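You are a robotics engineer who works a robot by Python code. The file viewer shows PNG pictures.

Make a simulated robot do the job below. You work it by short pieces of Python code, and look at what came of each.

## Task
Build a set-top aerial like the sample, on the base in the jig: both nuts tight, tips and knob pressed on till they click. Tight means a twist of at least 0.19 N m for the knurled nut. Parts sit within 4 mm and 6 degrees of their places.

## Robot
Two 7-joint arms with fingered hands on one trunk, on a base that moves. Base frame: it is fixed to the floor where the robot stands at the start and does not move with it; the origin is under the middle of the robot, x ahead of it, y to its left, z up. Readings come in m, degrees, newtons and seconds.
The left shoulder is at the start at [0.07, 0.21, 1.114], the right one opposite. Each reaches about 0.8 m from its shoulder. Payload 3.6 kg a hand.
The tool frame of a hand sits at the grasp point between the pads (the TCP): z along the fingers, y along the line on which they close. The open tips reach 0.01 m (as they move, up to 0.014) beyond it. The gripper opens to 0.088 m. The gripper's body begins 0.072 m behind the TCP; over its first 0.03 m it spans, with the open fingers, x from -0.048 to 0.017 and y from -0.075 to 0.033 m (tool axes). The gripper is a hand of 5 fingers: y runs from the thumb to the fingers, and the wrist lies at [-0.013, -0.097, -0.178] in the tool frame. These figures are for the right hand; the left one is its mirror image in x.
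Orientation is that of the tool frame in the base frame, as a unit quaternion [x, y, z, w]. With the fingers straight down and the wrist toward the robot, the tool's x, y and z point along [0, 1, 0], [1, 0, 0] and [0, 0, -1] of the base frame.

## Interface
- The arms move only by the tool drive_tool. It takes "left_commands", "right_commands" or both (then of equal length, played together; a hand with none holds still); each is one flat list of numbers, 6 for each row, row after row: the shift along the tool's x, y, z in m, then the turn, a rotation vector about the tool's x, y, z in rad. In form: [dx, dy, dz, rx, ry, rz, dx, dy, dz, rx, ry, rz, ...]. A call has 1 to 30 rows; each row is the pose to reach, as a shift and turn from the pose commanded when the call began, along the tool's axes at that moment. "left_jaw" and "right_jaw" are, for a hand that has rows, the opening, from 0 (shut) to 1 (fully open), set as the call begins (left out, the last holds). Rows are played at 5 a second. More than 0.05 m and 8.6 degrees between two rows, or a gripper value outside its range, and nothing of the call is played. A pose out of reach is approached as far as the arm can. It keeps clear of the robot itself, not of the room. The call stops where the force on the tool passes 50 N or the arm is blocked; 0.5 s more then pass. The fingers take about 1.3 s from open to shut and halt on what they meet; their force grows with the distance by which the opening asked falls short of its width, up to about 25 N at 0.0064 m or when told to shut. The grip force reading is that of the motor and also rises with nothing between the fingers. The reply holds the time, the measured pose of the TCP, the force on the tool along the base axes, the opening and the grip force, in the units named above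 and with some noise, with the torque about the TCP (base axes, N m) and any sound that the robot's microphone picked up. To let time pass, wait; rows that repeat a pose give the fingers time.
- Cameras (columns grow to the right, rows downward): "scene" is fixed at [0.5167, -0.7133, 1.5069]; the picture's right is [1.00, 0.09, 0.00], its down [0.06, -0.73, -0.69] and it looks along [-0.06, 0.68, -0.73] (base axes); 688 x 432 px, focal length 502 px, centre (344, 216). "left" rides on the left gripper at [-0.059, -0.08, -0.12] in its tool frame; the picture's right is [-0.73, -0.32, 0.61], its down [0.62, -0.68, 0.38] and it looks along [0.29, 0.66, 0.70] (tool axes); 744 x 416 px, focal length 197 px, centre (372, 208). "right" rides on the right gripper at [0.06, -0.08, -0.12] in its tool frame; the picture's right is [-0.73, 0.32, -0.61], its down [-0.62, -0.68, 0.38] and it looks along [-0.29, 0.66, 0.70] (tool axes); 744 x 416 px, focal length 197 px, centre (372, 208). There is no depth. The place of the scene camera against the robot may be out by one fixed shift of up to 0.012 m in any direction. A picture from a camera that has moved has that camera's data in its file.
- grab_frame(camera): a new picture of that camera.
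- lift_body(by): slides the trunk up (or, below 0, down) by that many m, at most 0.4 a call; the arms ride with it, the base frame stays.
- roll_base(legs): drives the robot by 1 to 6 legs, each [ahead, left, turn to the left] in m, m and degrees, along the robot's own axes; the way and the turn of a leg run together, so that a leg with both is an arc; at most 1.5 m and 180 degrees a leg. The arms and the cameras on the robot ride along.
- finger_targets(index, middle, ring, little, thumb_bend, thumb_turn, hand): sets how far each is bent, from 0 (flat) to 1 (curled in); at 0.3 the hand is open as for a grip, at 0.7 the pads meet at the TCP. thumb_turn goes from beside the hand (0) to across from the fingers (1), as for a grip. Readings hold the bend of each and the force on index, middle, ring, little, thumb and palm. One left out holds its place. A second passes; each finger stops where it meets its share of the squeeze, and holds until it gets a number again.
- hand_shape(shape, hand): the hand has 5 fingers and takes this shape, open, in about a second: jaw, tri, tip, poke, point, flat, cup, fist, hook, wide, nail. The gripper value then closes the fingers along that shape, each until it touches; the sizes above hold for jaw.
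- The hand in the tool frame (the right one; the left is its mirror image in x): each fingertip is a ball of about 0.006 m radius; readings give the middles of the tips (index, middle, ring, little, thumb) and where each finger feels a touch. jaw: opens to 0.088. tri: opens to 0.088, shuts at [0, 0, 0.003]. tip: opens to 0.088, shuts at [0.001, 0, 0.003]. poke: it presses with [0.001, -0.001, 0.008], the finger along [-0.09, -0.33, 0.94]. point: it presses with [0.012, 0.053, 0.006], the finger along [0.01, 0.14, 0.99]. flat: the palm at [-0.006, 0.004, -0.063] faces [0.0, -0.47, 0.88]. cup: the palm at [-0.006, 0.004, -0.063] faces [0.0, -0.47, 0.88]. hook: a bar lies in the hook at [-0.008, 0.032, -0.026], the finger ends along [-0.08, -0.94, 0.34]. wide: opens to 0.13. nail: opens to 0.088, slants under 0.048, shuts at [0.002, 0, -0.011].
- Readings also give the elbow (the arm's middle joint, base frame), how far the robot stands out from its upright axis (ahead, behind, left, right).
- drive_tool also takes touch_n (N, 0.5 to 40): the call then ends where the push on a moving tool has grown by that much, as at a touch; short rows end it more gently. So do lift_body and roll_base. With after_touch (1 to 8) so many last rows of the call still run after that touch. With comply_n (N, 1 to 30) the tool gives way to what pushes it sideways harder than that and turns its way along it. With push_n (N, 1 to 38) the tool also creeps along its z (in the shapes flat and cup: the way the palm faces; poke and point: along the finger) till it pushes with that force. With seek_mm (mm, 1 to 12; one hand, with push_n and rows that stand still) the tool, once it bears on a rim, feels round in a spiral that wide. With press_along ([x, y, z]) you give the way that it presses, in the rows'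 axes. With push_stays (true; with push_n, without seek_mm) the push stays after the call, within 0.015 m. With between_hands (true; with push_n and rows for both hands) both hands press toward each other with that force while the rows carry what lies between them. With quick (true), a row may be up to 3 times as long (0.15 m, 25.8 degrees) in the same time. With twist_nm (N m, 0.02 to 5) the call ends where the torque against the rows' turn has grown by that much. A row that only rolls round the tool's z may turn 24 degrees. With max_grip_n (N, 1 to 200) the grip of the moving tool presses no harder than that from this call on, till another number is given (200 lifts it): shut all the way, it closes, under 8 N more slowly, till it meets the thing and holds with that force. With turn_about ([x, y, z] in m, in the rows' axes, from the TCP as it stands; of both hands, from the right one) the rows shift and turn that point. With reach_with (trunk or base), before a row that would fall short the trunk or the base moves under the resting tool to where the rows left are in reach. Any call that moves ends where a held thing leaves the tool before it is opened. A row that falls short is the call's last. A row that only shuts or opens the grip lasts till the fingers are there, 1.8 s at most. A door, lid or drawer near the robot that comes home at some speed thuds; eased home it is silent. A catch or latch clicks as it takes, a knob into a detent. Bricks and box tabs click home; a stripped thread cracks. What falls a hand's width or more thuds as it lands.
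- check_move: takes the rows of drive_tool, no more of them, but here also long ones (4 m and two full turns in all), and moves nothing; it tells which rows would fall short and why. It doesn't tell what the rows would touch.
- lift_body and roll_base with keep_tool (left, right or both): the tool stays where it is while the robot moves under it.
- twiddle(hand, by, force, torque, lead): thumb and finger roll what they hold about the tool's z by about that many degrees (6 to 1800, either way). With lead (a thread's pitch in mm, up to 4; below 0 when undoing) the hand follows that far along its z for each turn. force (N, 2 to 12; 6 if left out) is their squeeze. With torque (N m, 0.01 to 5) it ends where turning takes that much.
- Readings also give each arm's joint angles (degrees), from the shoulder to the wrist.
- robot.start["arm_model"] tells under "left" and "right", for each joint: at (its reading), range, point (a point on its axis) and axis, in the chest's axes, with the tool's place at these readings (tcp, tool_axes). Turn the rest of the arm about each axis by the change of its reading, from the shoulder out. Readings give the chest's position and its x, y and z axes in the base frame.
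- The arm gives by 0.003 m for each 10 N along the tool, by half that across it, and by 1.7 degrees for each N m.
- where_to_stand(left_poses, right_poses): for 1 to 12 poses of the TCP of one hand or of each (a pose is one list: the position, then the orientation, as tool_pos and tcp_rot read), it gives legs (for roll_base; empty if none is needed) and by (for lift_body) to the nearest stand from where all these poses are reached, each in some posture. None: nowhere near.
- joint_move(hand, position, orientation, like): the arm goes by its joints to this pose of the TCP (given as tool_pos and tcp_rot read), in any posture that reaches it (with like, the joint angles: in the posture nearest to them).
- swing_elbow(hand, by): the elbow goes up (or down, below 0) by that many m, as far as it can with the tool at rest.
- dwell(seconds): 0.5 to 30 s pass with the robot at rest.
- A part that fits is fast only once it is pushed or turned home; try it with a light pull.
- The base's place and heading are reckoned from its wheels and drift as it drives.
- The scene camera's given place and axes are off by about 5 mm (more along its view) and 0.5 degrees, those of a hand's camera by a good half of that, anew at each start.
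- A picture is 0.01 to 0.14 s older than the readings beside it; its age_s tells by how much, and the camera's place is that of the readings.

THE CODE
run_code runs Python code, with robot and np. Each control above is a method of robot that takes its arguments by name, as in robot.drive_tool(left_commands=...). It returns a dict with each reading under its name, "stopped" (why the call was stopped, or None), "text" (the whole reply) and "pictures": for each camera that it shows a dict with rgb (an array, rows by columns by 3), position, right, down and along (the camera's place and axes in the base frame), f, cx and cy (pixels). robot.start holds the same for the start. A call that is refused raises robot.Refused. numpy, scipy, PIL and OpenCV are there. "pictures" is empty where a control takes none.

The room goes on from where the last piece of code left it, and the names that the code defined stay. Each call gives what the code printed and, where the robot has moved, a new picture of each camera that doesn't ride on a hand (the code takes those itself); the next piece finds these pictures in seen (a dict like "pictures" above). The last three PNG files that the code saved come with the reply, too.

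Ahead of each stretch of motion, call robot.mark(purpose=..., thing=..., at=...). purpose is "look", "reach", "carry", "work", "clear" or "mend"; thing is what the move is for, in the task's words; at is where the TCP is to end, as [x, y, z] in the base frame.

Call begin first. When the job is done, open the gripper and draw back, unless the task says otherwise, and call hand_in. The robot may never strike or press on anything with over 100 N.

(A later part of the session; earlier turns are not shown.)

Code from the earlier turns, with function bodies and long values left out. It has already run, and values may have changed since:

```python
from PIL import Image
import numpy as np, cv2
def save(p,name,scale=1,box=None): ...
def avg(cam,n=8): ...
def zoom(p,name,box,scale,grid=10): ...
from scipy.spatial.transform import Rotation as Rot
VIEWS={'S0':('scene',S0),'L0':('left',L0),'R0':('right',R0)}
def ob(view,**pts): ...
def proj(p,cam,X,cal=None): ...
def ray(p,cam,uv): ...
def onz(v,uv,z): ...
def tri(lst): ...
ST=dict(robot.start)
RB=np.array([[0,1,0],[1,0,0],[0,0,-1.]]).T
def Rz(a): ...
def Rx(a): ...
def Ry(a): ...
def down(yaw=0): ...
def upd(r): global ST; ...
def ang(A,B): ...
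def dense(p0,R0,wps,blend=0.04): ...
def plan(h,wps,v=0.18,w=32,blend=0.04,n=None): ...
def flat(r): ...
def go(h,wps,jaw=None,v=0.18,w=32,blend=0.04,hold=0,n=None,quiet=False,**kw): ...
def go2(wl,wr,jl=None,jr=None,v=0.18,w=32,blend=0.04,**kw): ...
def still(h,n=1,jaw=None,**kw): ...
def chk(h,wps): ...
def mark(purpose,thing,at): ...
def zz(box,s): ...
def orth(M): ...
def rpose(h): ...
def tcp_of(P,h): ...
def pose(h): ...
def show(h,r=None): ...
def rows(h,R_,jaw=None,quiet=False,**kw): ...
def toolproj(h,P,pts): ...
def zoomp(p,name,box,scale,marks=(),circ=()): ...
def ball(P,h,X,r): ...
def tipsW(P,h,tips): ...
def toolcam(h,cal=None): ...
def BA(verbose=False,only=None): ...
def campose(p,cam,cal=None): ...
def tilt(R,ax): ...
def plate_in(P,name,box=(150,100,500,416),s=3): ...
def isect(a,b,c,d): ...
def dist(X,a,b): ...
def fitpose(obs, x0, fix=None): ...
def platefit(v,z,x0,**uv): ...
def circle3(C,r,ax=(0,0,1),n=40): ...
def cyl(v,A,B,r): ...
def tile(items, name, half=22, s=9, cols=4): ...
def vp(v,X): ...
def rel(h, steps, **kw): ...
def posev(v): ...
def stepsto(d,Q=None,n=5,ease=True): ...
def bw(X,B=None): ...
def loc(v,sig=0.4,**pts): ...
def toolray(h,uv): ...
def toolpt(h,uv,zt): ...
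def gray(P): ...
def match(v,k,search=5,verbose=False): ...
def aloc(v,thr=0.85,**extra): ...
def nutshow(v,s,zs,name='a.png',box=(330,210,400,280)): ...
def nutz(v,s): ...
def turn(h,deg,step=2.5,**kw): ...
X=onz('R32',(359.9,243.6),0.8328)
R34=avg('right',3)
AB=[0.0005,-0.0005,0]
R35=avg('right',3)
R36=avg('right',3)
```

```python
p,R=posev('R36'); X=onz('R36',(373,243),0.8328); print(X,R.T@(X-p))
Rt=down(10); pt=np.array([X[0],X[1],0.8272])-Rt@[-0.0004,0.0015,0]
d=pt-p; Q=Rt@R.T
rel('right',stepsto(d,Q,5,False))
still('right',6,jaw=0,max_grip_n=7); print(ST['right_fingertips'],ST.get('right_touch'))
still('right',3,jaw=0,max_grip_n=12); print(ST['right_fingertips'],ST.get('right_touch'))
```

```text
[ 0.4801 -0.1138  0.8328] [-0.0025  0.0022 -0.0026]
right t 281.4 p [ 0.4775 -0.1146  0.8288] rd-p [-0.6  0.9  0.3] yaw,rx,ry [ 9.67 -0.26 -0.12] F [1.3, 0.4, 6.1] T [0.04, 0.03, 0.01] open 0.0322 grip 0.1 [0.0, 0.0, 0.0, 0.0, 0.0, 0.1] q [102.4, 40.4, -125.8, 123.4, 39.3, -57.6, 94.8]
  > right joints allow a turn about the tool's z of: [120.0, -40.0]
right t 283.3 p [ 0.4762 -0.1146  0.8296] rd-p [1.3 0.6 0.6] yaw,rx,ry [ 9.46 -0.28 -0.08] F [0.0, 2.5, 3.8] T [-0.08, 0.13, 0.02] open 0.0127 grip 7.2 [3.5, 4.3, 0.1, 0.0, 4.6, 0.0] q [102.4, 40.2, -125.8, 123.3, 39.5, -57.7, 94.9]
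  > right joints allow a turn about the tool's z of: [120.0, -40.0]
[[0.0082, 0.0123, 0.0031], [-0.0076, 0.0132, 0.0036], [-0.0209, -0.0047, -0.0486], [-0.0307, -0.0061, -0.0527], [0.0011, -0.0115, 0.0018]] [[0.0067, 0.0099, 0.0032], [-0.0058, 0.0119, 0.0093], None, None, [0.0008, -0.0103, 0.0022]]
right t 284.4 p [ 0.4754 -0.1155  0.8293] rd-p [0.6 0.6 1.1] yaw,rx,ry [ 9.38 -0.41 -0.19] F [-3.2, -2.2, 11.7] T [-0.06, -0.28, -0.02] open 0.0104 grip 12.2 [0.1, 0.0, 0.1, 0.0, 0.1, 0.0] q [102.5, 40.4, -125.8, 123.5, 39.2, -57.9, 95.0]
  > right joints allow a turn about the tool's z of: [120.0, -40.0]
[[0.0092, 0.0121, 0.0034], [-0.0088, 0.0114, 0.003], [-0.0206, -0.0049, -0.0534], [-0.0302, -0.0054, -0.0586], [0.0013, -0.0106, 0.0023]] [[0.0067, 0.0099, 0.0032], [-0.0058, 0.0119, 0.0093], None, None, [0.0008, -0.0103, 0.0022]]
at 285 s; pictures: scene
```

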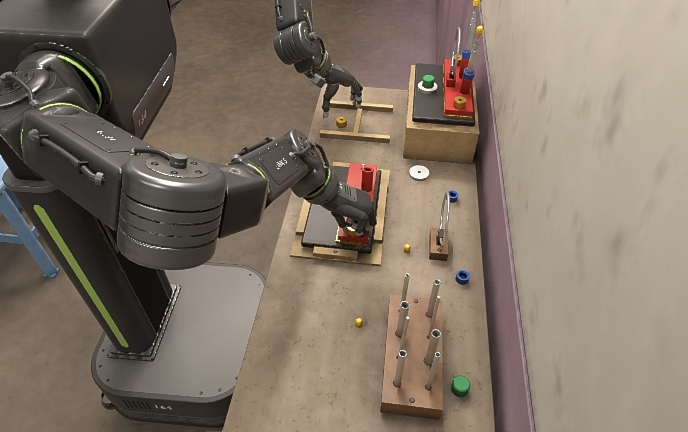

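```python
rel('right',[((0.0005,0.0005,0.002),)]*4,max_grip_n=9); print(ST['right_fingertips'],ST.get('right_touch'),ST.get('right_mean force'))
R37=avg('right',3); VIEWS['R37']=('right',R37); aloc('R37'); zoom(R37,'a.png',(330,200,410,280),10)
```

```text
right t 286.0 p [ 0.4767 -0.1139  0.8302] rd-p [ 0.9 -0.9  0.9] yaw,rx,ry [ 9.3  -0.34 -0.27] F [-0.2, -0.7, 2.1] T [0.03, 0.09, -0.01] open 0.0081 grip 6.6 [5.2, 3.8, 0.0, 0.0, 8.4, 0.1] q [102.5, 40.1, -125.6, 123.3, 39.5, -58.0, 95.0]
  > right joints allow a turn about the tool's z of: [120.0, -40.0]
[[0.0078, 0.0115, 0.004], [-0.0081, 0.0119, 0.003], [-0.0205, -0.0039, -0.0544], [-0.0302, -0.0054, -0.0586], [0.001, -0.0114, 0.0034]] [[0.0068, 0.0116, 0.0052], [-0.0054, 0.0115, 0.0075], None, None, [0.0013, -0.0097, 0.0027]] [-1.08, -0.76, 4.87]
{'scrN': 0.95, 'scrF': 0.97, 'lscr2': 0.97, 'dial': 0.99}
loc R37 dv [ 0.3 -0.3  1.1] [-0.02  0.   -0.01] res [ 0.1 -0.1 -0.  -0.  -0.2 -0.   0.1  0.1] tcp [ 0.4776 -0.1141  0.8298]
at 286 s; pictures: scene, a.png
```

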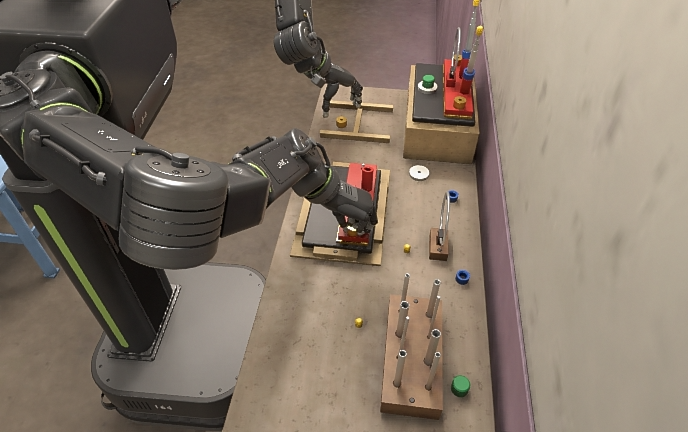

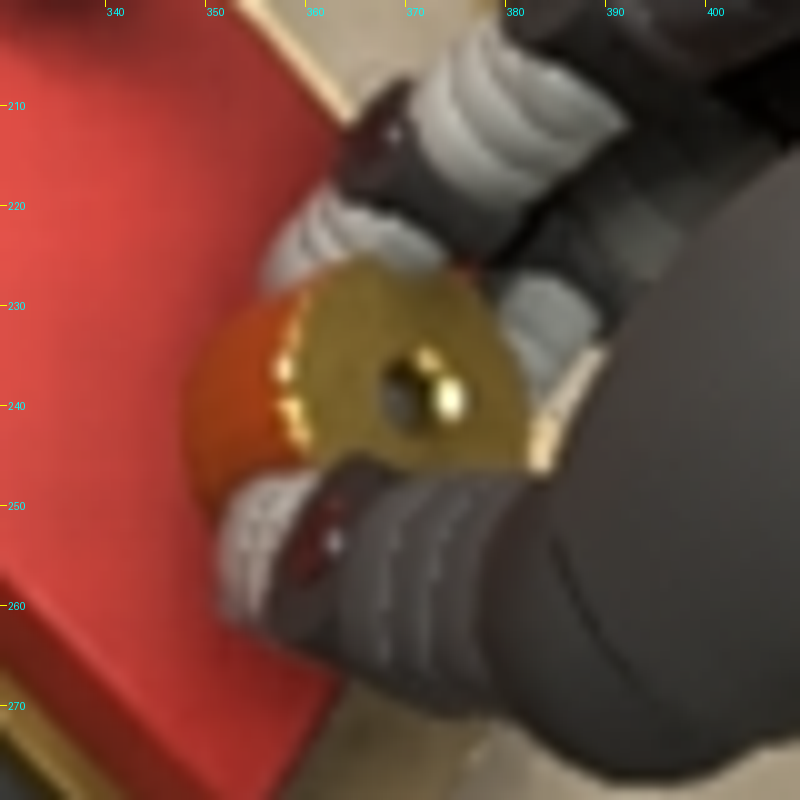

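```python
def twist(h,deg,step,dz=0,**kw):
    n=int(np.ceil(abs(deg)/step)); r=rows(h,[[0,0,dz*(i+1)/n,0,0,np.radians(deg)*(i+1)/n] for i in range(n)],quiet=True,**kw)
    p,R=pose(h); print('yaw',round(Rot.from_matrix(R@RB.T).as_euler('zxy',degrees=True)[0],1),'F',ST[h+'_wrist_force'],'T',ST[h+'_wrist_torque'],'open',ST[h+'_opening'],ST[h+'_finger forces'],np.array(ST[h+'_fingertips'])[[0,1,4]].tolist(),r['stopped'],[l for l in r['text'].split('\n') if 'sound' in l or 'heard' in l])
    return r
r=twist('right',14,2,dz=-0.001,twist_nm=0.25,turn_about=AB,max_grip_n=11)
if not r['stopped'] and ST['right_wrist_torque'][2]<0.22: r=twist('right',12,2,twist_nm=0.2,turn_about=AB)
```

```text
yaw -4.1 F [-1.6, 4.6, 5.0] T [0.17, -0.01, 0.13] open 0.0063 [8.7, 6.0, 0.0, 0.0, 9.2, 0.0] [[0.0097, 0.0109, 0.0048], [-0.0083, 0.0124, 0.0049], [-0.0009, -0.0098, 0.0021]] None []
yaw -16.2 F [-1.8, 5.6, 4.4] T [0.3, 0.02, 0.17] open 0.0066 [0.0, 0.0, 0.0, 0.0, 0.0, 0.0] [[0.0091, 0.0099, 0.004], [-0.0083, 0.0124, 0.0049], [-0.0031, -0.0107, 0.0021]] None []
at 290 s; pictures: scene
```

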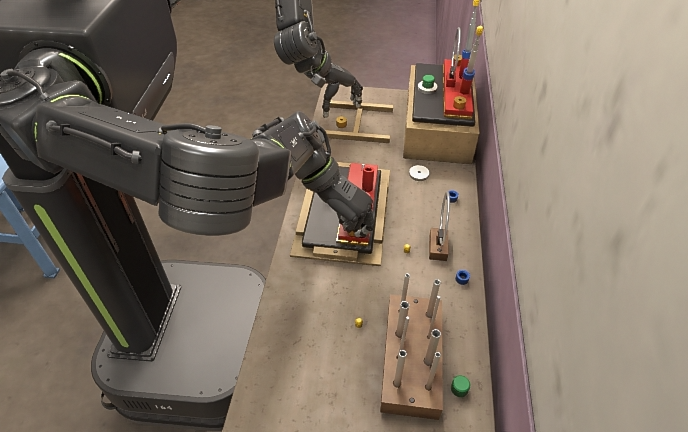

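```python
r=twist('right',12,2,twist_nm=0.2,turn_about=AB)
if not r['stopped'] and ST['right_wrist_torque'][2]<0.25: r=twist('right',12,2,twist_nm=0.2,turn_about=AB)
R38=avg('right',3); VIEWS['R38']=('right',R38); zoom(R38,'a.png',(330,200,410,280),10)
```

```text
yaw -27.9 F [-0.3, 4.1, -0.5] T [0.03, -0.07, 0.08] open 0.0051 [8.4, 4.7, 0.1, 0.1, 11.9, 0.1] [[0.0092, 0.0093, 0.0041], [-0.008, 0.0121, 0.0039], [-0.004, -0.0112, 0.0032]] None []
yaw -40.0 F [1.4, 6.9, 1.2] T [-0.01, -0.05, 0.08] open 0.0053 [15.4, 5.7, 0.0, 0.0, 11.9, 0.0] [[0.0098, 0.0078, 0.0036], [-0.0084, 0.0118, 0.003], [-0.0051, -0.0103, 0.0029]] None []
at 293 s; pictures: scene, a.png
```

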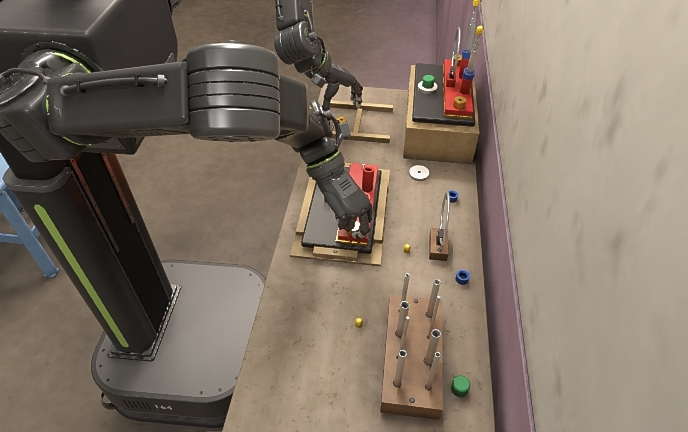

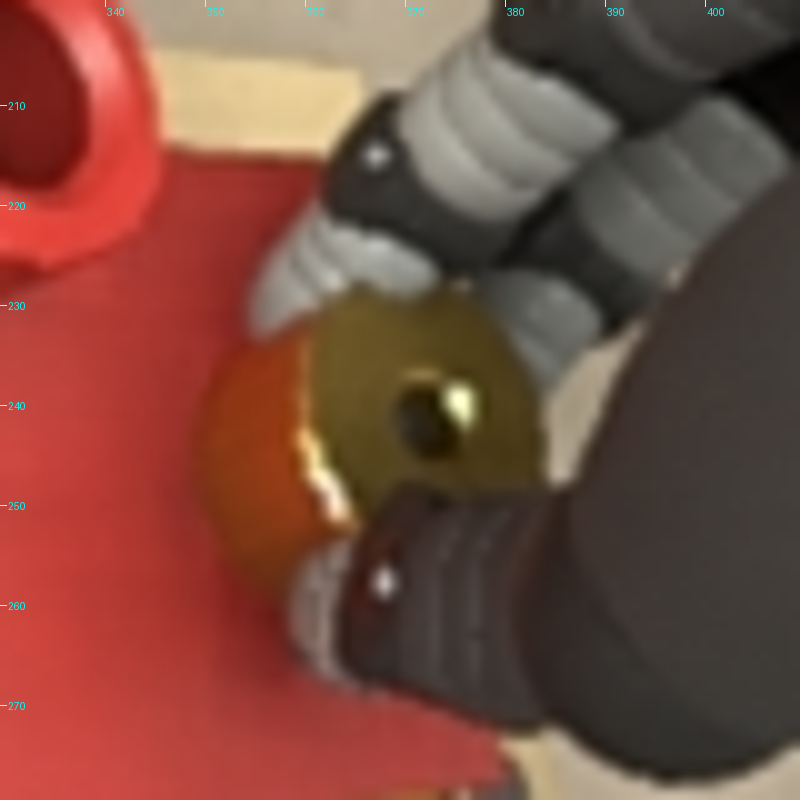

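```python
print([k for k in ST if not k.startswith(('left_','right_'))])
still('right',2,jaw=0.033/0.088)
fr=[]
for i in range(3):
    fr.append(avg('right',4)); r=upd(robot.dwell(seconds=0.5)); print(ST['right_wrist_force'],ST['right_wrist_torque'])
fr.append(avg('right',4))
def shift(A,B,box):
    a=cv2.resize(gray(A)[box[1]:box[3],box[0]:box[2]],None,fx=4,fy=4,interpolation=cv2.INTER_CUBIC); b=cv2.resize(gray(B)[box[1]:box[3],box[0]:box[2]],None,fx=4,fy=4,interpolation=cv2.INTER_CUBIC)
    w=np.eye(2,3,dtype=np.float32); cc,w=cv2.findTransformECC(a,b,w,cv2.MOTION_TRANSLATION); return np.round(w[:,2]/4,2),round(cc,3)
for f in fr[1:]: print(shift(fr[0],f,(360,230,384,252)),shift(fr[0],f,(300,190,348,235)),shift(fr[0],f,(230,60,330,130)))
VIEWS['R39']=('right',fr[-1]); save(fr[-1],'a.png',2)
S10=avg('scene',4); VIEWS['S10']=('scene',S10); zoom(S10,'b.png',(320,150,390,255),10)
```

```text
['stopped', 'text', 'time_s', 'trunk travel left (down, up)', 'robot x, y, heading', 'stands out', 'chest position', 'chest axes', 'pictures', 'arm_model', "left joints allow a turn about the tool's z of", "right joints allow a turn about the tool's z of", 'stopped in row 8 (right hand)', 'stopped in row 5 (right hand)', 'stopped in row 6 (right hand)', 'stopped in row 4 (left hand)', 'stopped in row 6 (left hand)', 'fingers rolled', 'strokes']
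right t 295.8 p [ 0.4785 -0.1119  0.8297] rd-p [ 0.2 -0.9  1.3] yaw,rx,ry [-40.07   0.01  -0.27] F [0.5, -0.4, 1.6] T [-0.01, -0.03, 0.0] open 0.0315 grip 0.1 [0.1, 0.0, 0.0, 0.0, 0.1, 0.0] q [111.4, 16.2, -134.7, 115.0, 65.9, -74.7, 143.5]
  > right joints allow a turn about the tool's z of: [70.0, -80.0]
[0.7, 0.2, 0.9] [0.03, 0.03, -0.03]
[-0.7, 0.4, 1.4] [-0.04, 0.01, -0.01]
[-0.4, 0.4, 0.4] [0.0, 0.01, 0.01]
(array([ 0.05, -0.02], dtype=float32), 0.987) (array([ 0.02, -0.01], dtype=float32), 0.999) (array([0.01, 0.  ], dtype=float32), 1.0)
(array([0.01, 0.01], dtype=float32), 0.997) (array([-0.03, -0.  ], dtype=float32), 0.999) (array([-0.01, -0.  ], dtype=float32), 1.0)
(array([-0.03,  0.01], dtype=float32), 0.997) (array([-0.07,  0.01], dtype=float32), 0.996) (array([-0.02, -0.01], dtype=float32), 1.0)
at 297 s; pictures: scene, a.png, b.png
```

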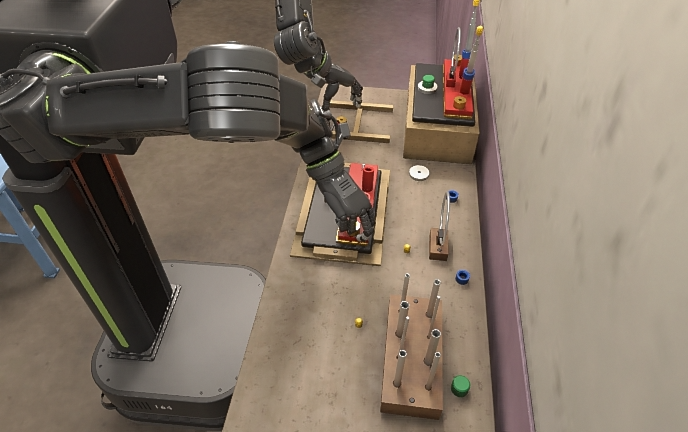

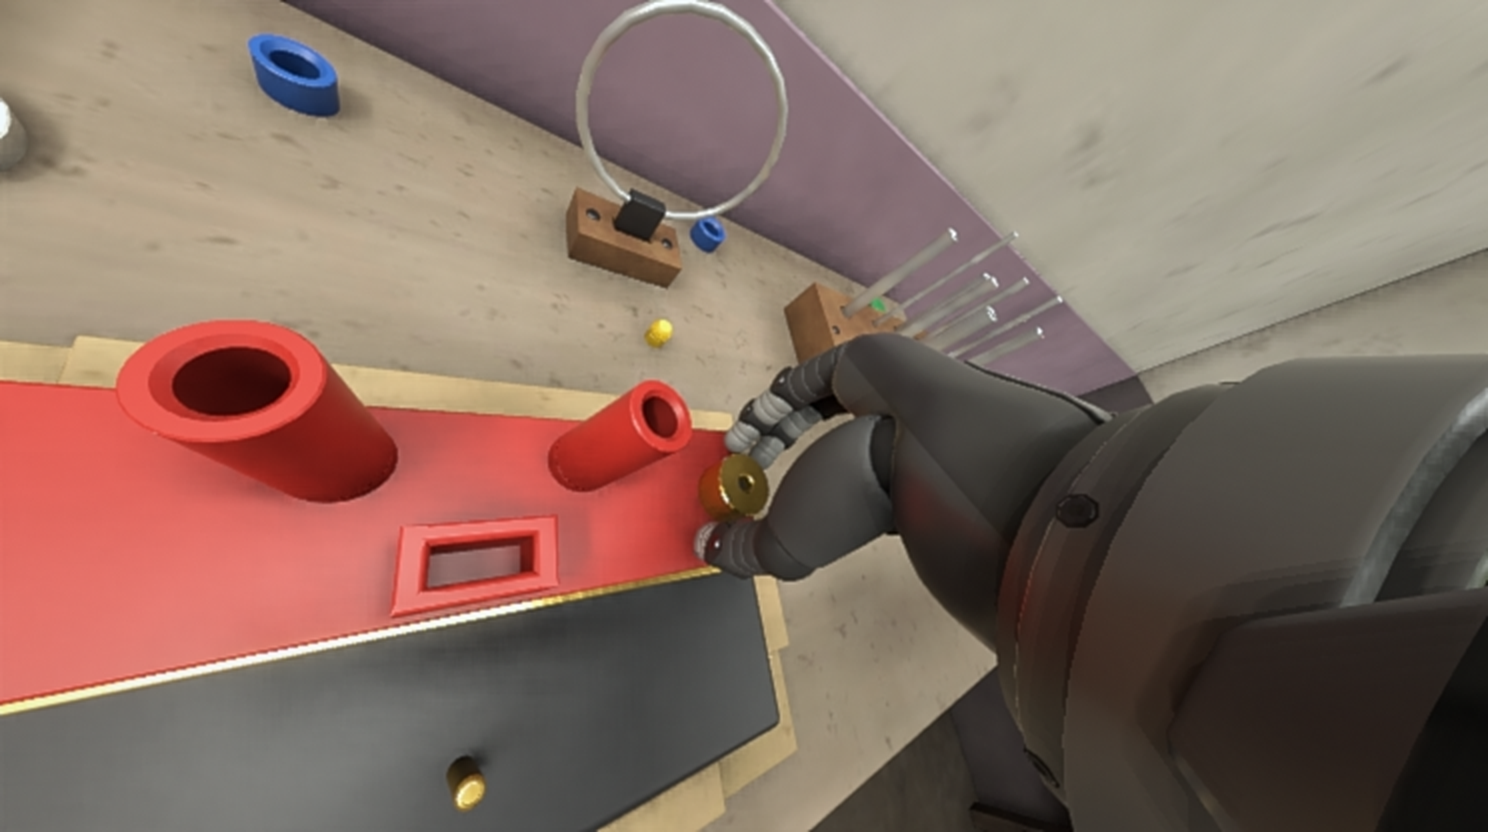

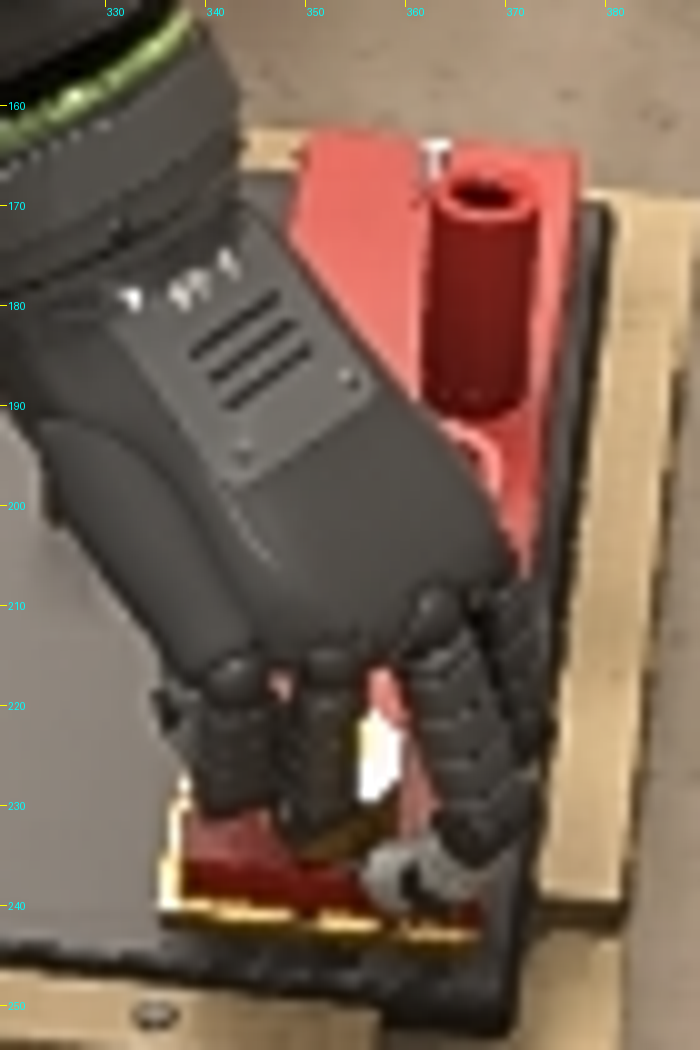

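```python
aloc('R34'); aloc('R39'); aloc('R38')
def unwrap(v,uvc,zt=0.8328):
    cam,P=VIEWS[v]; C=onz(v,uvc,zt); g=P['rgb'].astype(np.float32).mean(2)
    a=np.linspace(-.013,.013,200); gx,gy=np.meshgrid(a,-a); W=np.stack([C[0]+gx,C[1]+gy,np.full_like(gx,zt)],-1); m=proj(P,cam,W)-.5
    top=cv2.remap(g,m[...,0].astype(np.float32),m[...,1].astype(np.float32),cv2.INTER_CUBIC)
    th,hh=np.meshgrid(np.radians(np.arange(0,360,0.6)),np.linspace(0,.015,100)); W=np.stack([C[0]+.012*np.cos(th),C[1]+.012*np.sin(th),zt-hh],-1); m=proj(P,cam,W)-.5
    side=cv2.remap(g,m[...,0].astype(np.float32),m[...,1].astype(np.float32),cv2.INTER_CUBIC)
    f=lambda im,s: np.clip(128+(im-cv2.GaussianBlur(im,(0,0),s))*22,0,255).astype(np.uint8)
    o,_=campose(P,cam); vis=((o[0]-W[...,0])*np.cos(th)+(o[1]-W[...,1])*np.sin(th))>0
    return np.hstack([f(top,10),cv2.resize(f(side,14)*vis.astype(np.uint8),(1000,200))])
ims=[unwrap(v,c) for v,c in (('R27',(371,237.7)),('R28',(354,250.4)),('R29',(360.5,245.3)),('R32',(359.9,243.6)),('R36',(373,243)),('R39',(372.7,241.3)))]
Image.fromarray(np.vstack(ims)).save('a.png')
```

```text
{'lscr': 0.91, 'lscr2': 0.92, 'rs1': 0.92}
loc R34 dv [-1.1 -1.5  0.1] [ 0.06 -0.06 -0.01] res [-0.3 -0.   0.3 -0.1 -0.2 -0.1] tcp [ 0.4781 -0.1111  0.8292]
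{'lscr': 0.91, 'lscr2': 0.92, 'rs1': 0.91}
loc R39 dv [-0.6 -0.2  0.8] [ 0.   -0.04 -0.02] res [-0.2  0.1  0.3  0.  -0.3 -0.2] tcp [ 0.4791 -0.1118  0.8288]
{'lscr': 0.93, 'lscr2': 0.92, 'rs1': 0.93}
loc R38 dv [-0.6 -0.2  0.6] [ 0.01 -0.04 -0.01] res [ 0.1 -0.1  0.   0.1 -0.4 -0.1] tcp [ 0.4792 -0.1116  0.829 ]
at 297 s; pictures: a.png
```

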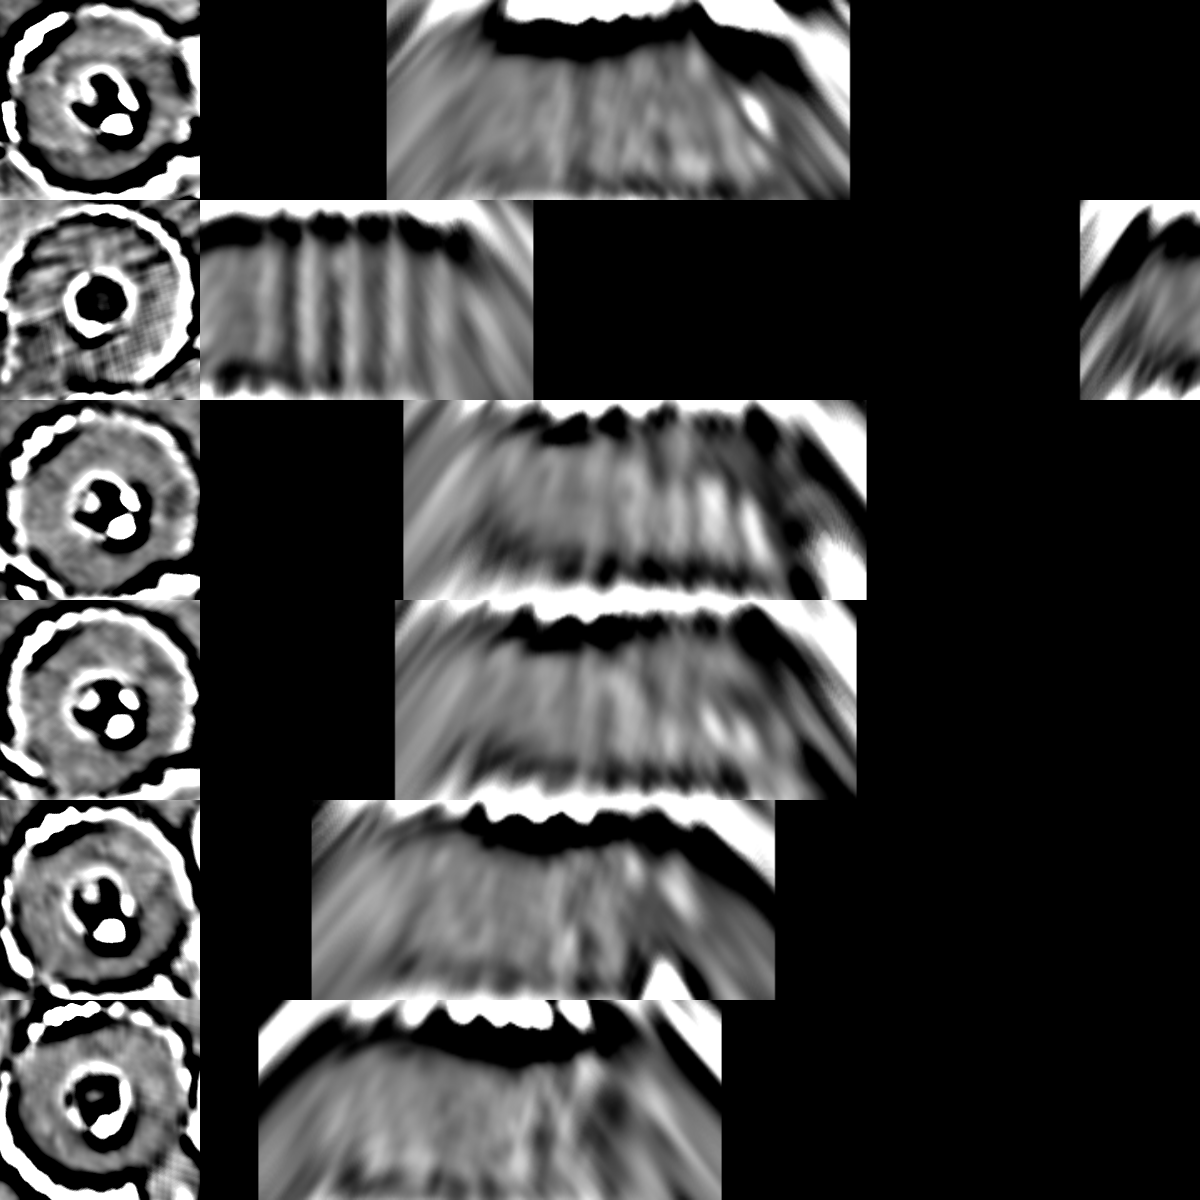

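```python
p,R=posev('R39'); X=onz('R39',(372.7,241.3),0.8328); print(X,R.T@(X-p))
Rt=down(0); pt=np.array([0.4802,-0.1130,0.8312])-Rt@[-0.0004,0.0015,0]
rel('right',stepsto(pt-p,Rt@R.T,6,False))
def gs(h):
    print('t',ST['time_s'],'F',ST[h+'_wrist_force'],'mean',ST.get(h+'_mean force'),'T',ST[h+'_wrist_torque'],'open',ST[h+'_opening'],'grip',ST[h+'_finger_force'],ST[h+'_finger forces'],np.array(ST[h+'_fingertips'])[[0,1,4]].tolist(),ST.get(h+'_touch'))
ST.pop('right_touch',None)
r=rows('right',[[0]*6]*5,jaw=0,max_grip_n=6,quiet=True); gs('right')
for i in range(2): ST.pop('right_touch',None); upd(robot.dwell(seconds=0.5)); gs('right')
```

```text
[ 0.4802 -0.114   0.8328] [-0.001   0.0023 -0.004 ]
right t 299.0 p [ 0.4764 -0.1151  0.832 ] rd-p [1.  0.2 0.2] yaw,rx,ry [-0.13 -0.32  0.54] F [-0.4, -0.8, 0.1] T [0.02, 0.01, -0.01] open 0.0312 grip 0.0 [0.0, 0.0, 0.0, 0.0, 0.1, 0.1] q [108.5, 33.6, -132.3, 123.3, 42.7, -60.5, 109.1]
  > right joints allow a turn about the tool's z of: [110.0, -50.0]
t 300.9 F [3.4, 0.1, -1.1] mean [2.17, 0.19, 0.2] T [-0.02, -0.02, -0.05] open 0.0174 grip 6.1 [5.0, 2.5, 0.0, 0.0, 4.6, 0.1] [[0.0071, 0.0161, 0.0038], [-0.0081, 0.0142, 0.0024], [0.0002, -0.0151, 0.0018]] [[0.0063, 0.0114, 0.0044], [-0.0051, 0.0114, 0.0037], None, None, [0.001, -0.0112, 0.0019]]
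t 301.4 F [2.8, 0.7, -0.2] mean [2.88, -0.35, -0.19] T [0.01, -0.01, 0.01] open 0.0174 grip 5.8 [5.4, 2.8, 0.0, 0.0, 4.6, 0.1] [[0.0071, 0.0161, 0.0038], [-0.0081, 0.0142, 0.0024], [0.0002, -0.0151, 0.0018]] [[0.0063, 0.0125, 0.0038], [-0.0049, 0.0109, 0.0024], None, None, [0.0008, -0.0108, 0.0017]]
t 301.9 F [3.0, 0.1, -0.6] mean [2.77, 0.17, -0.4] T [0.01, -0.04, 0.01] open 0.0174 grip 5.6 [5.5, 2.9, 0.0, 0.0, 4.6, 0.1] [[0.0072, 0.0165, 0.0042], [-0.0081, 0.0142, 0.0024], [0.0002, -0.0151, 0.0018]] [[0.0056, 0.0131, 0.0042], [-0.0052, 0.0105, 0.0026], None, None, [0.0006, -0.0112, 0.0017]]
at 302 s; pictures: scene
```

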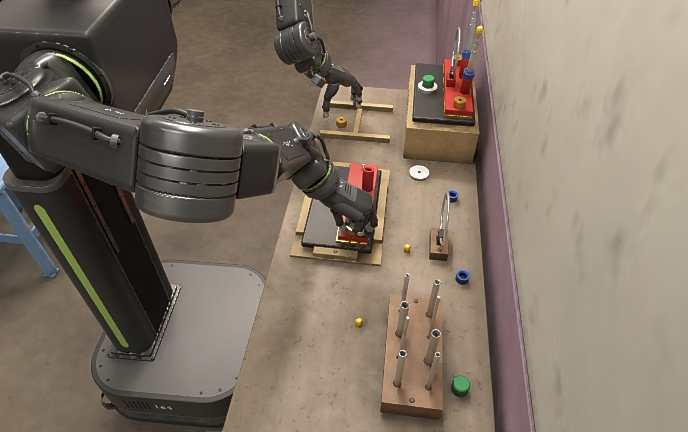

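```python
ST.pop('right_touch',None); rel('right',[((0.0015,0.0005,0),)]*3,quiet=True,max_grip_n=11); gs('right')
ST.pop('right_touch',None); r=twist('right',10,2.5,twist_nm=0.25,turn_about=AB); gs('right')
```

```text
t 303.1 F [2.0, -0.6, 0.1] mean [1.67, -0.75, -0.04] T [0.05, 0.0, 0.03] open 0.0166 grip 7.4 [6.1, 3.1, 0.0, 0.1, 7.0, 0.0] [[0.0081, 0.0159, 0.0036], [-0.0081, 0.0142, 0.0024], [-0.0009, -0.0153, 0.0023]] [[0.0065, 0.0115, 0.0032], [-0.0055, 0.0114, 0.0032], None, None, [0.0013, -0.0118, 0.0024]]
yaw -10.0 F [0.1, 0.2, -0.7] T [0.02, 0.01, 0.02] open 0.0171 [7.6, 4.0, 0.0, 0.0, 8.5, 0.0] [[0.0077, 0.0134, 0.0039], [-0.0076, 0.0131, 0.0033], [-0.0009, -0.0153, 0.0023]] None []
t 304.5 F [0.1, 0.2, -0.7] mean [1.67, -0.75, -0.04] T [0.02, 0.01, 0.02] open 0.0171 grip 10.9 [7.6, 4.0, 0.0, 0.0, 8.5, 0.0] [[0.0077, 0.0134, 0.0039], [-0.0076, 0.0131, 0.0033], [-0.0009, -0.0153, 0.0023]] [[0.0057, 0.0121, 0.0042], [-0.0046, 0.0105, 0.0031], None, None, [-0.0021, -0.0117, 0.0025]]
at 305 s; pictures: scene
```

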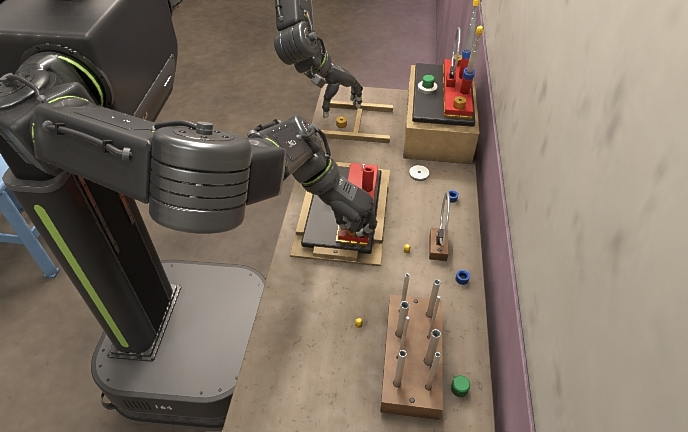

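```python
def tz(h): return ST[h+'_wrist_torque'][2]
def defl(h):
    T=np.array(ST[h+'_fingertips']); return ((T[0,0]+T[1,0])/2-T[4,0])*1000
def regrip(h,back,force=6):
    rows(h,[[0]*6],jaw=0.031/0.088,quiet=True)
    n=int(np.ceil(back/8)); rows(h,[[0,0,0,0,0,-np.radians(back)*(i+1)/n] for i in range(n)],quiet=True,turn_about=AB)
    ST.pop(h+'_touch',None); rows(h,[[0]*6]*4,jaw=0,max_grip_n=force,quiet=True); gs(h)
r=twist('right',35,5,twist_nm=0.15,turn_about=AB,max_grip_n=8); print(defl('right'))
for i in range(3):
    if r['stopped'] or tz('right')>0.1 or ST['right_opening']<0.013: break
    regrip('right',50)
    if ST['right_opening']<0.013: break
    r=twist('right',50,5,twist_nm=0.15,turn_about=AB,max_grip_n=8); print(defl('right'))
```

```text
yaw -45.1 F [-2.0, -3.1, 0.4] T [0.0, 0.01, 0.16] open 0.0162 [6.1, 1.9, 0.1, 0.0, 10.0, 0.0] [[0.0084, 0.0135, 0.002], [-0.0067, 0.0131, 0.0037], [-0.0042, -0.0148, 0.0023]] None []
5.049999999999999
at 306 s; pictures: scene
```

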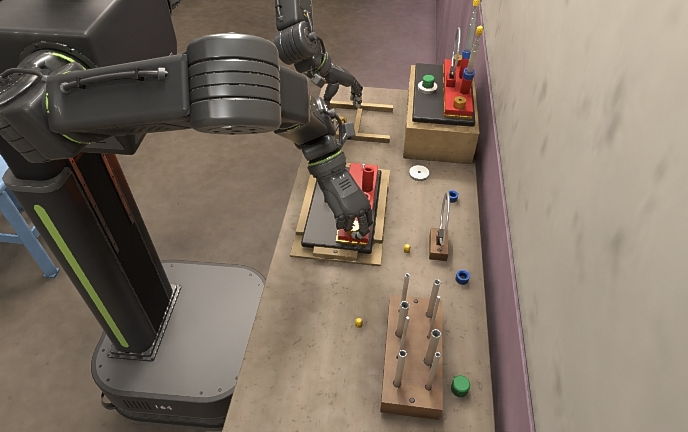

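```python
ST.pop('right_touch',None); rows('right',[[0]*6]*2,max_grip_n=12,quiet=True); gs('right')
r=twist('right',7,1.75,twist_nm=0.13,turn_about=AB); print(defl('right')); gs('right')
upd(robot.dwell(seconds=0.5)); gs('right'); show('right')
R40=avg('right',3); VIEWS['R40']=('right',R40); zoom(R40,'a.png',(300,170,440,300),6)
```

```text
t 307.2 F [-3.4, -2.1, -0.2] mean [-3.27, -2.18, -0.41] T [0.0, -0.04, 0.17] open 0.0152 grip 11.9 [10.7, 3.8, 0.1, 0.2, 13.8, 0.0] [[0.007, 0.0152, 0.0042], [-0.0082, 0.0107, 0.0028], [-0.0027, -0.0153, 0.0019]] [[0.0047, 0.0105, 0.0045], [-0.005, 0.0085, 0.003], None, None, [-0.0007, -0.012, 0.0018]]
yaw -52.0 F [-6.9, -4.8, 1.0] T [-0.04, -0.04, 0.08] open 0.0151 [7.6, 0.4, 0.0, 0.1, 13.2, 0.0] [[0.007, 0.0152, 0.0042], [-0.0077, 0.0088, 0.0015], [-0.0025, -0.0146, 0.0023]] None []
2.15
t 308.5 F [-6.9, -4.8, 1.0] mean [-3.27, -2.18, -0.41] T [-0.04, -0.04, 0.08] open 0.0151 grip 11.7 [7.6, 0.4, 0.0, 0.1, 13.2, 0.0] [[0.007, 0.0152, 0.0042], [-0.0077, 0.0088, 0.0015], [-0.0025, -0.0146, 0.0023]] [[0.0068, 0.0103, 0.0044], [-0.0041, 0.0056, 0.0005], None, None, [-0.0002, -0.0103, 0.0018]]
t 309.0 F [-7.2, -5.1, -1.0] mean [-7.53, -5.08, 0.06] T [-0.04, -0.01, 0.11] open 0.0144 grip 11.4 [7.4, 1.1, 0.1, 0.0, 13.4, 0.1] [[0.007, 0.0152, 0.0042], [-0.0078, 0.0085, 0.0009], [-0.0025, -0.0146, 0.0023]] [[0.0066, 0.0103, 0.0036], [-0.003, 0.006, 0.001], None, None, [-0.0002, -0.0114, 0.0018]]
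right t 309.0 p [ 0.4752 -0.1178  0.8313] rd-p [-0.8  0.4  1.2] yaw,rx,ry [-52.04  -0.4    0.65] F [-7.2, -5.1, -1.0] T [-0.04, -0.01, 0.11] open 0.0144 grip 11.4 [7.4, 1.1, 0.1, 0.0, 13.4, 0.1] q [112.7, 12.2, -135.9, 110.8, 76.5, -76.1, 149.2]
at 309 s; pictures: scene, a.png
```

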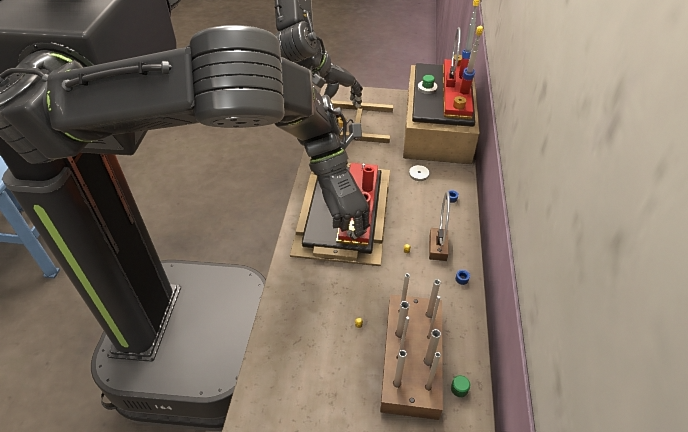

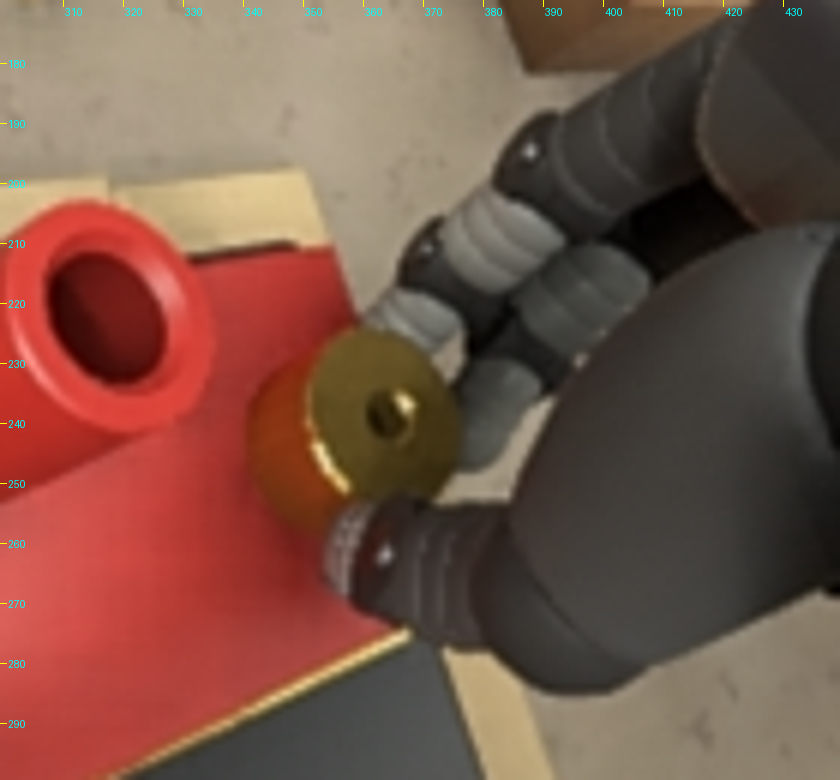

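```python
rows('right',[[0]*6]*2,jaw=0.031/0.088,quiet=True); gs('right')
turn('right',-56,8,turn_about=AB)
R41=avg('right',3); VIEWS['R41']=('right',R41); aloc('R41'); nutshow('R41',[0.4802,-0.113],[0.8328])
```

```text
t 311.4 F [0.0, 0.1, -0.2] mean [-1.65, -1.13, 0.21] T [0.01, -0.01, 0.02] open 0.031 grip 0.1 [0.0, 0.0, 0.0, 0.0, 0.1, 0.1] [[0.0067, 0.022, 0.0038], [-0.0081, 0.02, 0.0037], [0.0004, -0.0232, 0.0027]] [[0.0066, 0.0103, 0.0036], [-0.003, 0.006, 0.001], None, None, [-0.0002, -0.0114, 0.0018]]
right t 313.4 p [ 0.4777 -0.1161  0.8316] rd-p [0.7 1.2 0.3] yaw,rx,ry [ 3.92 -0.14  0.29] F [-0.4, 0.0, 0.3] T [0.0, -0.01, 0.0] open 0.031 grip 0.1 [0.0, 0.0, 0.0, 0.0, 0.0, 0.1] q [108.7, 34.7, -133.0, 123.2, 41.0, -57.2, 106.0]
  > right joints allow a turn about the tool's z of: [120.0, -40.0]
{'scrN': 0.94, 'scrF': 0.97, 'lscr': 0.9, 'lscr2': 0.97, 'dial': 0.98}
loc R41 dv [-0.5 -0.3  1.2] [-0.    0.01  0.06] res [-0.2  0.  -0.   0.1 -0.4 -0.1  0.1 -0.1  0.4 -0.1] tcp [ 0.4785 -0.1158  0.8306]
at 313 s; pictures: scene, a.png
```

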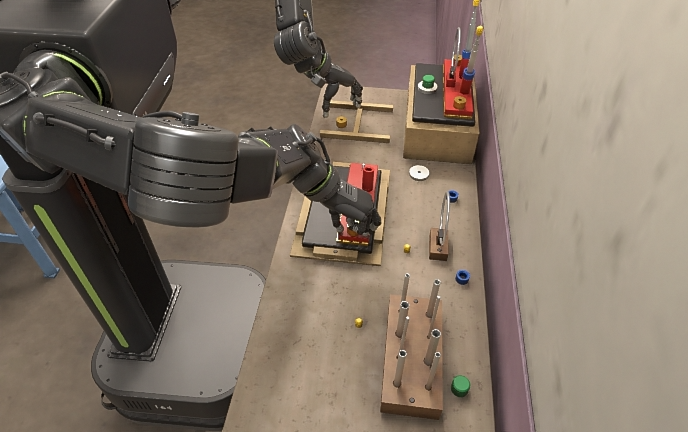

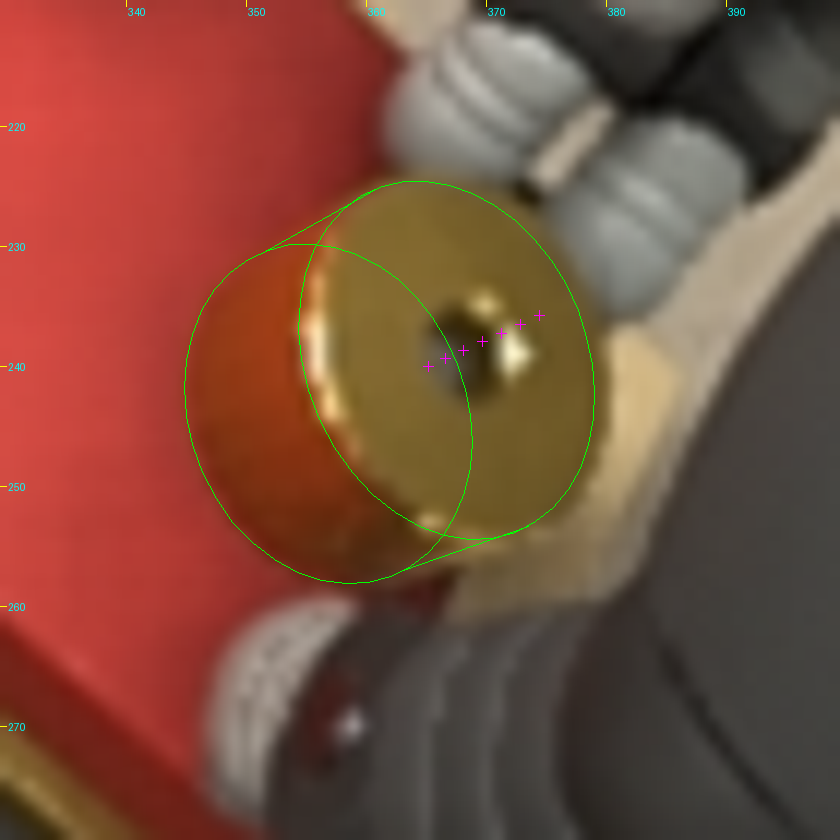

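```python
p,R=posev('R41'); X=onz('R41',(368.6,239.2),0.8328); t=R.T@(X-p); print(X,t)
d=t-np.array([-0.0012,0.0018,-0.0028]); print(d)
rows('right',[np.r_[d,0,0,0]]*2,quiet=True)
ST.pop('right_touch',None); rows('right',[[0]*6]*5,jaw=0,max_grip_n=6,quiet=True); gs('right')
ST.pop('right_touch',None); rows('right',[[0]*6]*4,max_grip_n=11,quiet=True); gs('right')
```

```text
[ 0.481  -0.1135  0.8328] [ 0.0022  0.0027 -0.0022]
[0.0034 0.0009 0.0006]
t 315.9 F [0.5, -0.2, -0.5] mean [0.32, 0.31, 0.06] T [0.03, -0.03, 0.0] open 0.0186 grip 6.0 [2.6, 2.9, 0.0, 0.0, 4.6, 0.0] [[0.0073, 0.0137, 0.0031], [-0.009, 0.0137, 0.003], [-0.0004, -0.017, 0.0028]] [[0.0052, 0.0091, 0.0034], [-0.0056, 0.009, 0.003], None, None, [-0.001, -0.013, 0.0019]]
t 316.9 F [-0.4, 0.2, -0.3] mean [0.66, 0.0, -0.02] T [0.0, -0.02, -0.03] open 0.0162 grip 11.1 [5.2, 5.6, 0.1, 0.0, 9.2, 0.0] [[0.007, 0.0123, 0.0037], [-0.0065, 0.0131, 0.0029], [0.0003, -0.0169, 0.002]] [[0.0055, 0.0089, 0.0046], [-0.006, 0.0103, 0.0027], None, None, [-0.0007, -0.0129, 0.0026]]
at 317 s; pictures: scene
```

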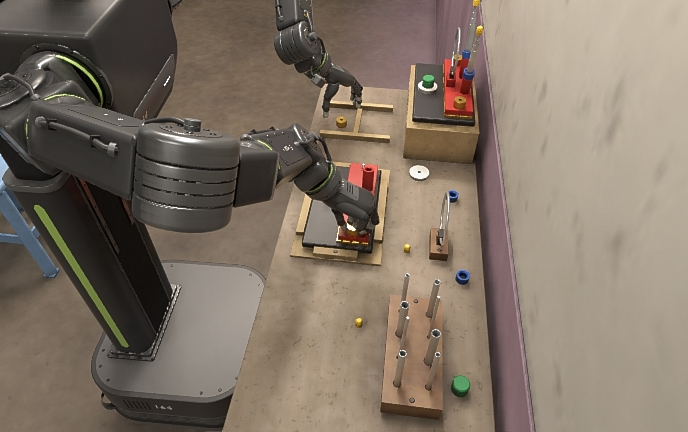

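```python
ST.pop('right_touch',None); rows('right',[[0]*6]*4,max_grip_n=15,quiet=True); gs('right')
AB=[0,-0.002,0]
if ST['right_opening']>0.012:
    for i in range(5):
        r=twist('right',7,2.4,twist_nm=0.25,turn_about=AB); print('defl',round(defl('right'),1))
        if r['stopped'] or tz('right')>0.21 or np.hypot(*ST['right_wrist_force'][:2])>4.5 or ST['right_opening']<0.011: break
```

```text
t 317.8 F [0.8, 0.4, -0.3] mean [0.55, 0.75, 0.23] T [0.01, -0.01, -0.01] open 0.0158 grip 15.0 [6.6, 6.6, 0.0, 0.0, 12.1, 0.0] [[0.0068, 0.012, 0.0027], [-0.008, 0.0136, 0.0025], [0.0003, -0.0169, 0.002]] [[0.0048, 0.0089, 0.0034], [-0.0069, 0.0091, 0.0038], None, None, [-0.0008, -0.0131, 0.0024]]
yaw -3.0 F [1.8, 3.2, 0.5] T [0.03, -0.03, 0.09] open 0.0154 [6.7, 8.0, 0.0, 0.0, 11.6, 0.0] [[0.007, 0.0111, 0.0034], [-0.008, 0.0136, 0.0025], [-0.0008, -0.0153, 0.003]] None []
defl 0.3
yaw -9.8 F [1.9, 4.8, -0.3] T [0.03, -0.08, 0.11] open 0.0153 [7.4, 8.5, 0.0, 0.0, 12.3, 0.0] [[0.007, 0.0111, 0.0034], [-0.0081, 0.0141, 0.0031], [-0.0033, -0.0165, 0.0016]] None []
defl 2.8
at 320 s; pictures: scene
```

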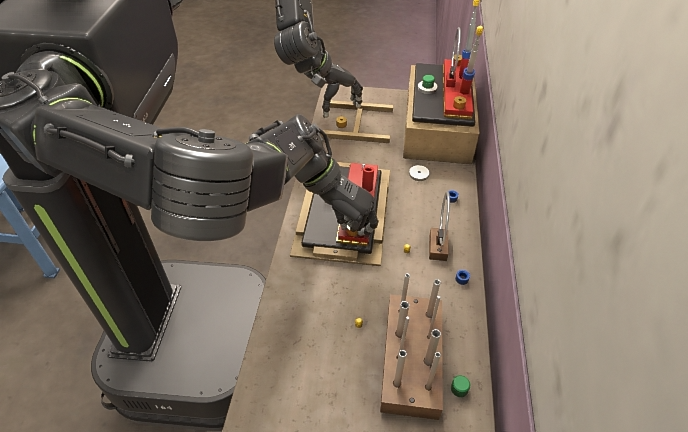

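```python
ST.pop('right_touch',None); rows('right',[[0]*6]*2,max_grip_n=18,quiet=True); gs('right')
for i in range(5):
    r=twist('right',6,2.0,twist_nm=0.2,turn_about=[0,0.002,0]); print('defl',round(defl('right'),1),ST.get('right_touch'))
    if r['stopped'] or tz('right')>0.22 or np.hypot(*ST['right_wrist_force'][:2])>10 or ST['right_opening']<0.010: break
```

```text
t 320.4 F [1.5, 2.3, -0.2] mean [2.13, 3.39, -0.29] T [0.02, -0.04, 0.15] open 0.0148 grip 18.6 [9.6, 9.7, 0.0, 0.0, 14.8, 0.0] [[0.0081, 0.0105, 0.0031], [-0.0065, 0.0144, 0.0028], [-0.0023, -0.016, 0.0021]] [[0.0058, 0.0078, 0.0028], [-0.0073, 0.0106, 0.0039], None, None, [-0.0023, -0.0121, 0.0022]]
yaw -15.6 F [1.8, 2.3, -0.9] T [-0.04, -0.01, 0.17] open 0.0151 [8.3, 11.2, 0.1, 0.1, 15.5, 0.0] [[0.0082, 0.0091, 0.003], [-0.0065, 0.0144, 0.0028], [-0.0011, -0.0159, 0.0022]] None []
defl 2.0 [[0.0055, 0.0086, 0.0029], [-0.0076, 0.0105, 0.0031], None, None, [-0.0002, -0.0119, 0.0021]]
yaw -22.0 F [1.9, 2.5, 0.1] T [0.01, -0.02, 0.29] open 0.015 [10.6, 11.6, 0.0, 0.0, 17.1, 0.1] [[0.0082, 0.0091, 0.003], [-0.0073, 0.0149, 0.0038], [-0.0011, -0.0159, 0.0022]] None []
defl 1.6 [[0.0048, 0.0073, 0.0039], [-0.0068, 0.0121, 0.0041], None, None, [-0.0013, -0.0116, 0.002]]
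at 322 s; pictures: scene
```

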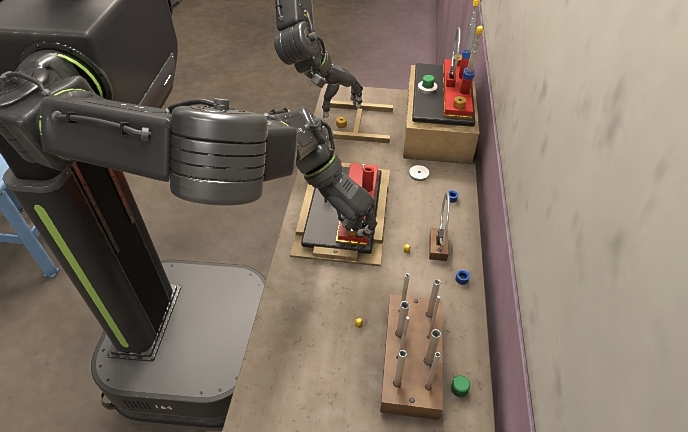

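```python
for i in range(2): r=upd(robot.dwell(seconds=0.5)); gs('right')
print(r['text'].split('chest axes')[1])
```

```text
t 322.9 F [0.5, 1.0, -0.4] mean [1.39, 2.19, 0.29] T [0.01, -0.03, 0.27] open 0.015 grip 18.4 [16.0, 12.1, 0.0, 0.1, 17.5, 0.0] [[0.0066, 0.0113, 0.0032], [-0.0079, 0.0136, 0.0029], [-0.0005, -0.015, 0.002]] [[0.0042, 0.009, 0.0036], [-0.0058, 0.012, 0.0031], None, None, [0.0, -0.0126, 0.0021]]
t 323.4 F [0.0, 0.8, -0.6] mean [0.15, 1.35, -0.21] T [-0.03, -0.03, 0.23] open 0.0151 grip 17.5 [16.0, 12.5, 0.1, 0.0, 17.6, 0.0] [[0.0066, 0.0113, 0.0032], [-0.0079, 0.0136, 0.0029], [-0.0006, -0.017, 0.0022]] [[0.0049, 0.0091, 0.0035], [-0.0058, 0.0115, 0.0032], None, None, [-0.0007, -0.0119, 0.0024]]
: [[1.0, -0.0001, -0.0029], [0.0001, 1.0, -0.0007], [0.0029, 0.0007, 1.0]]
at 323 s; pictures: scene
```

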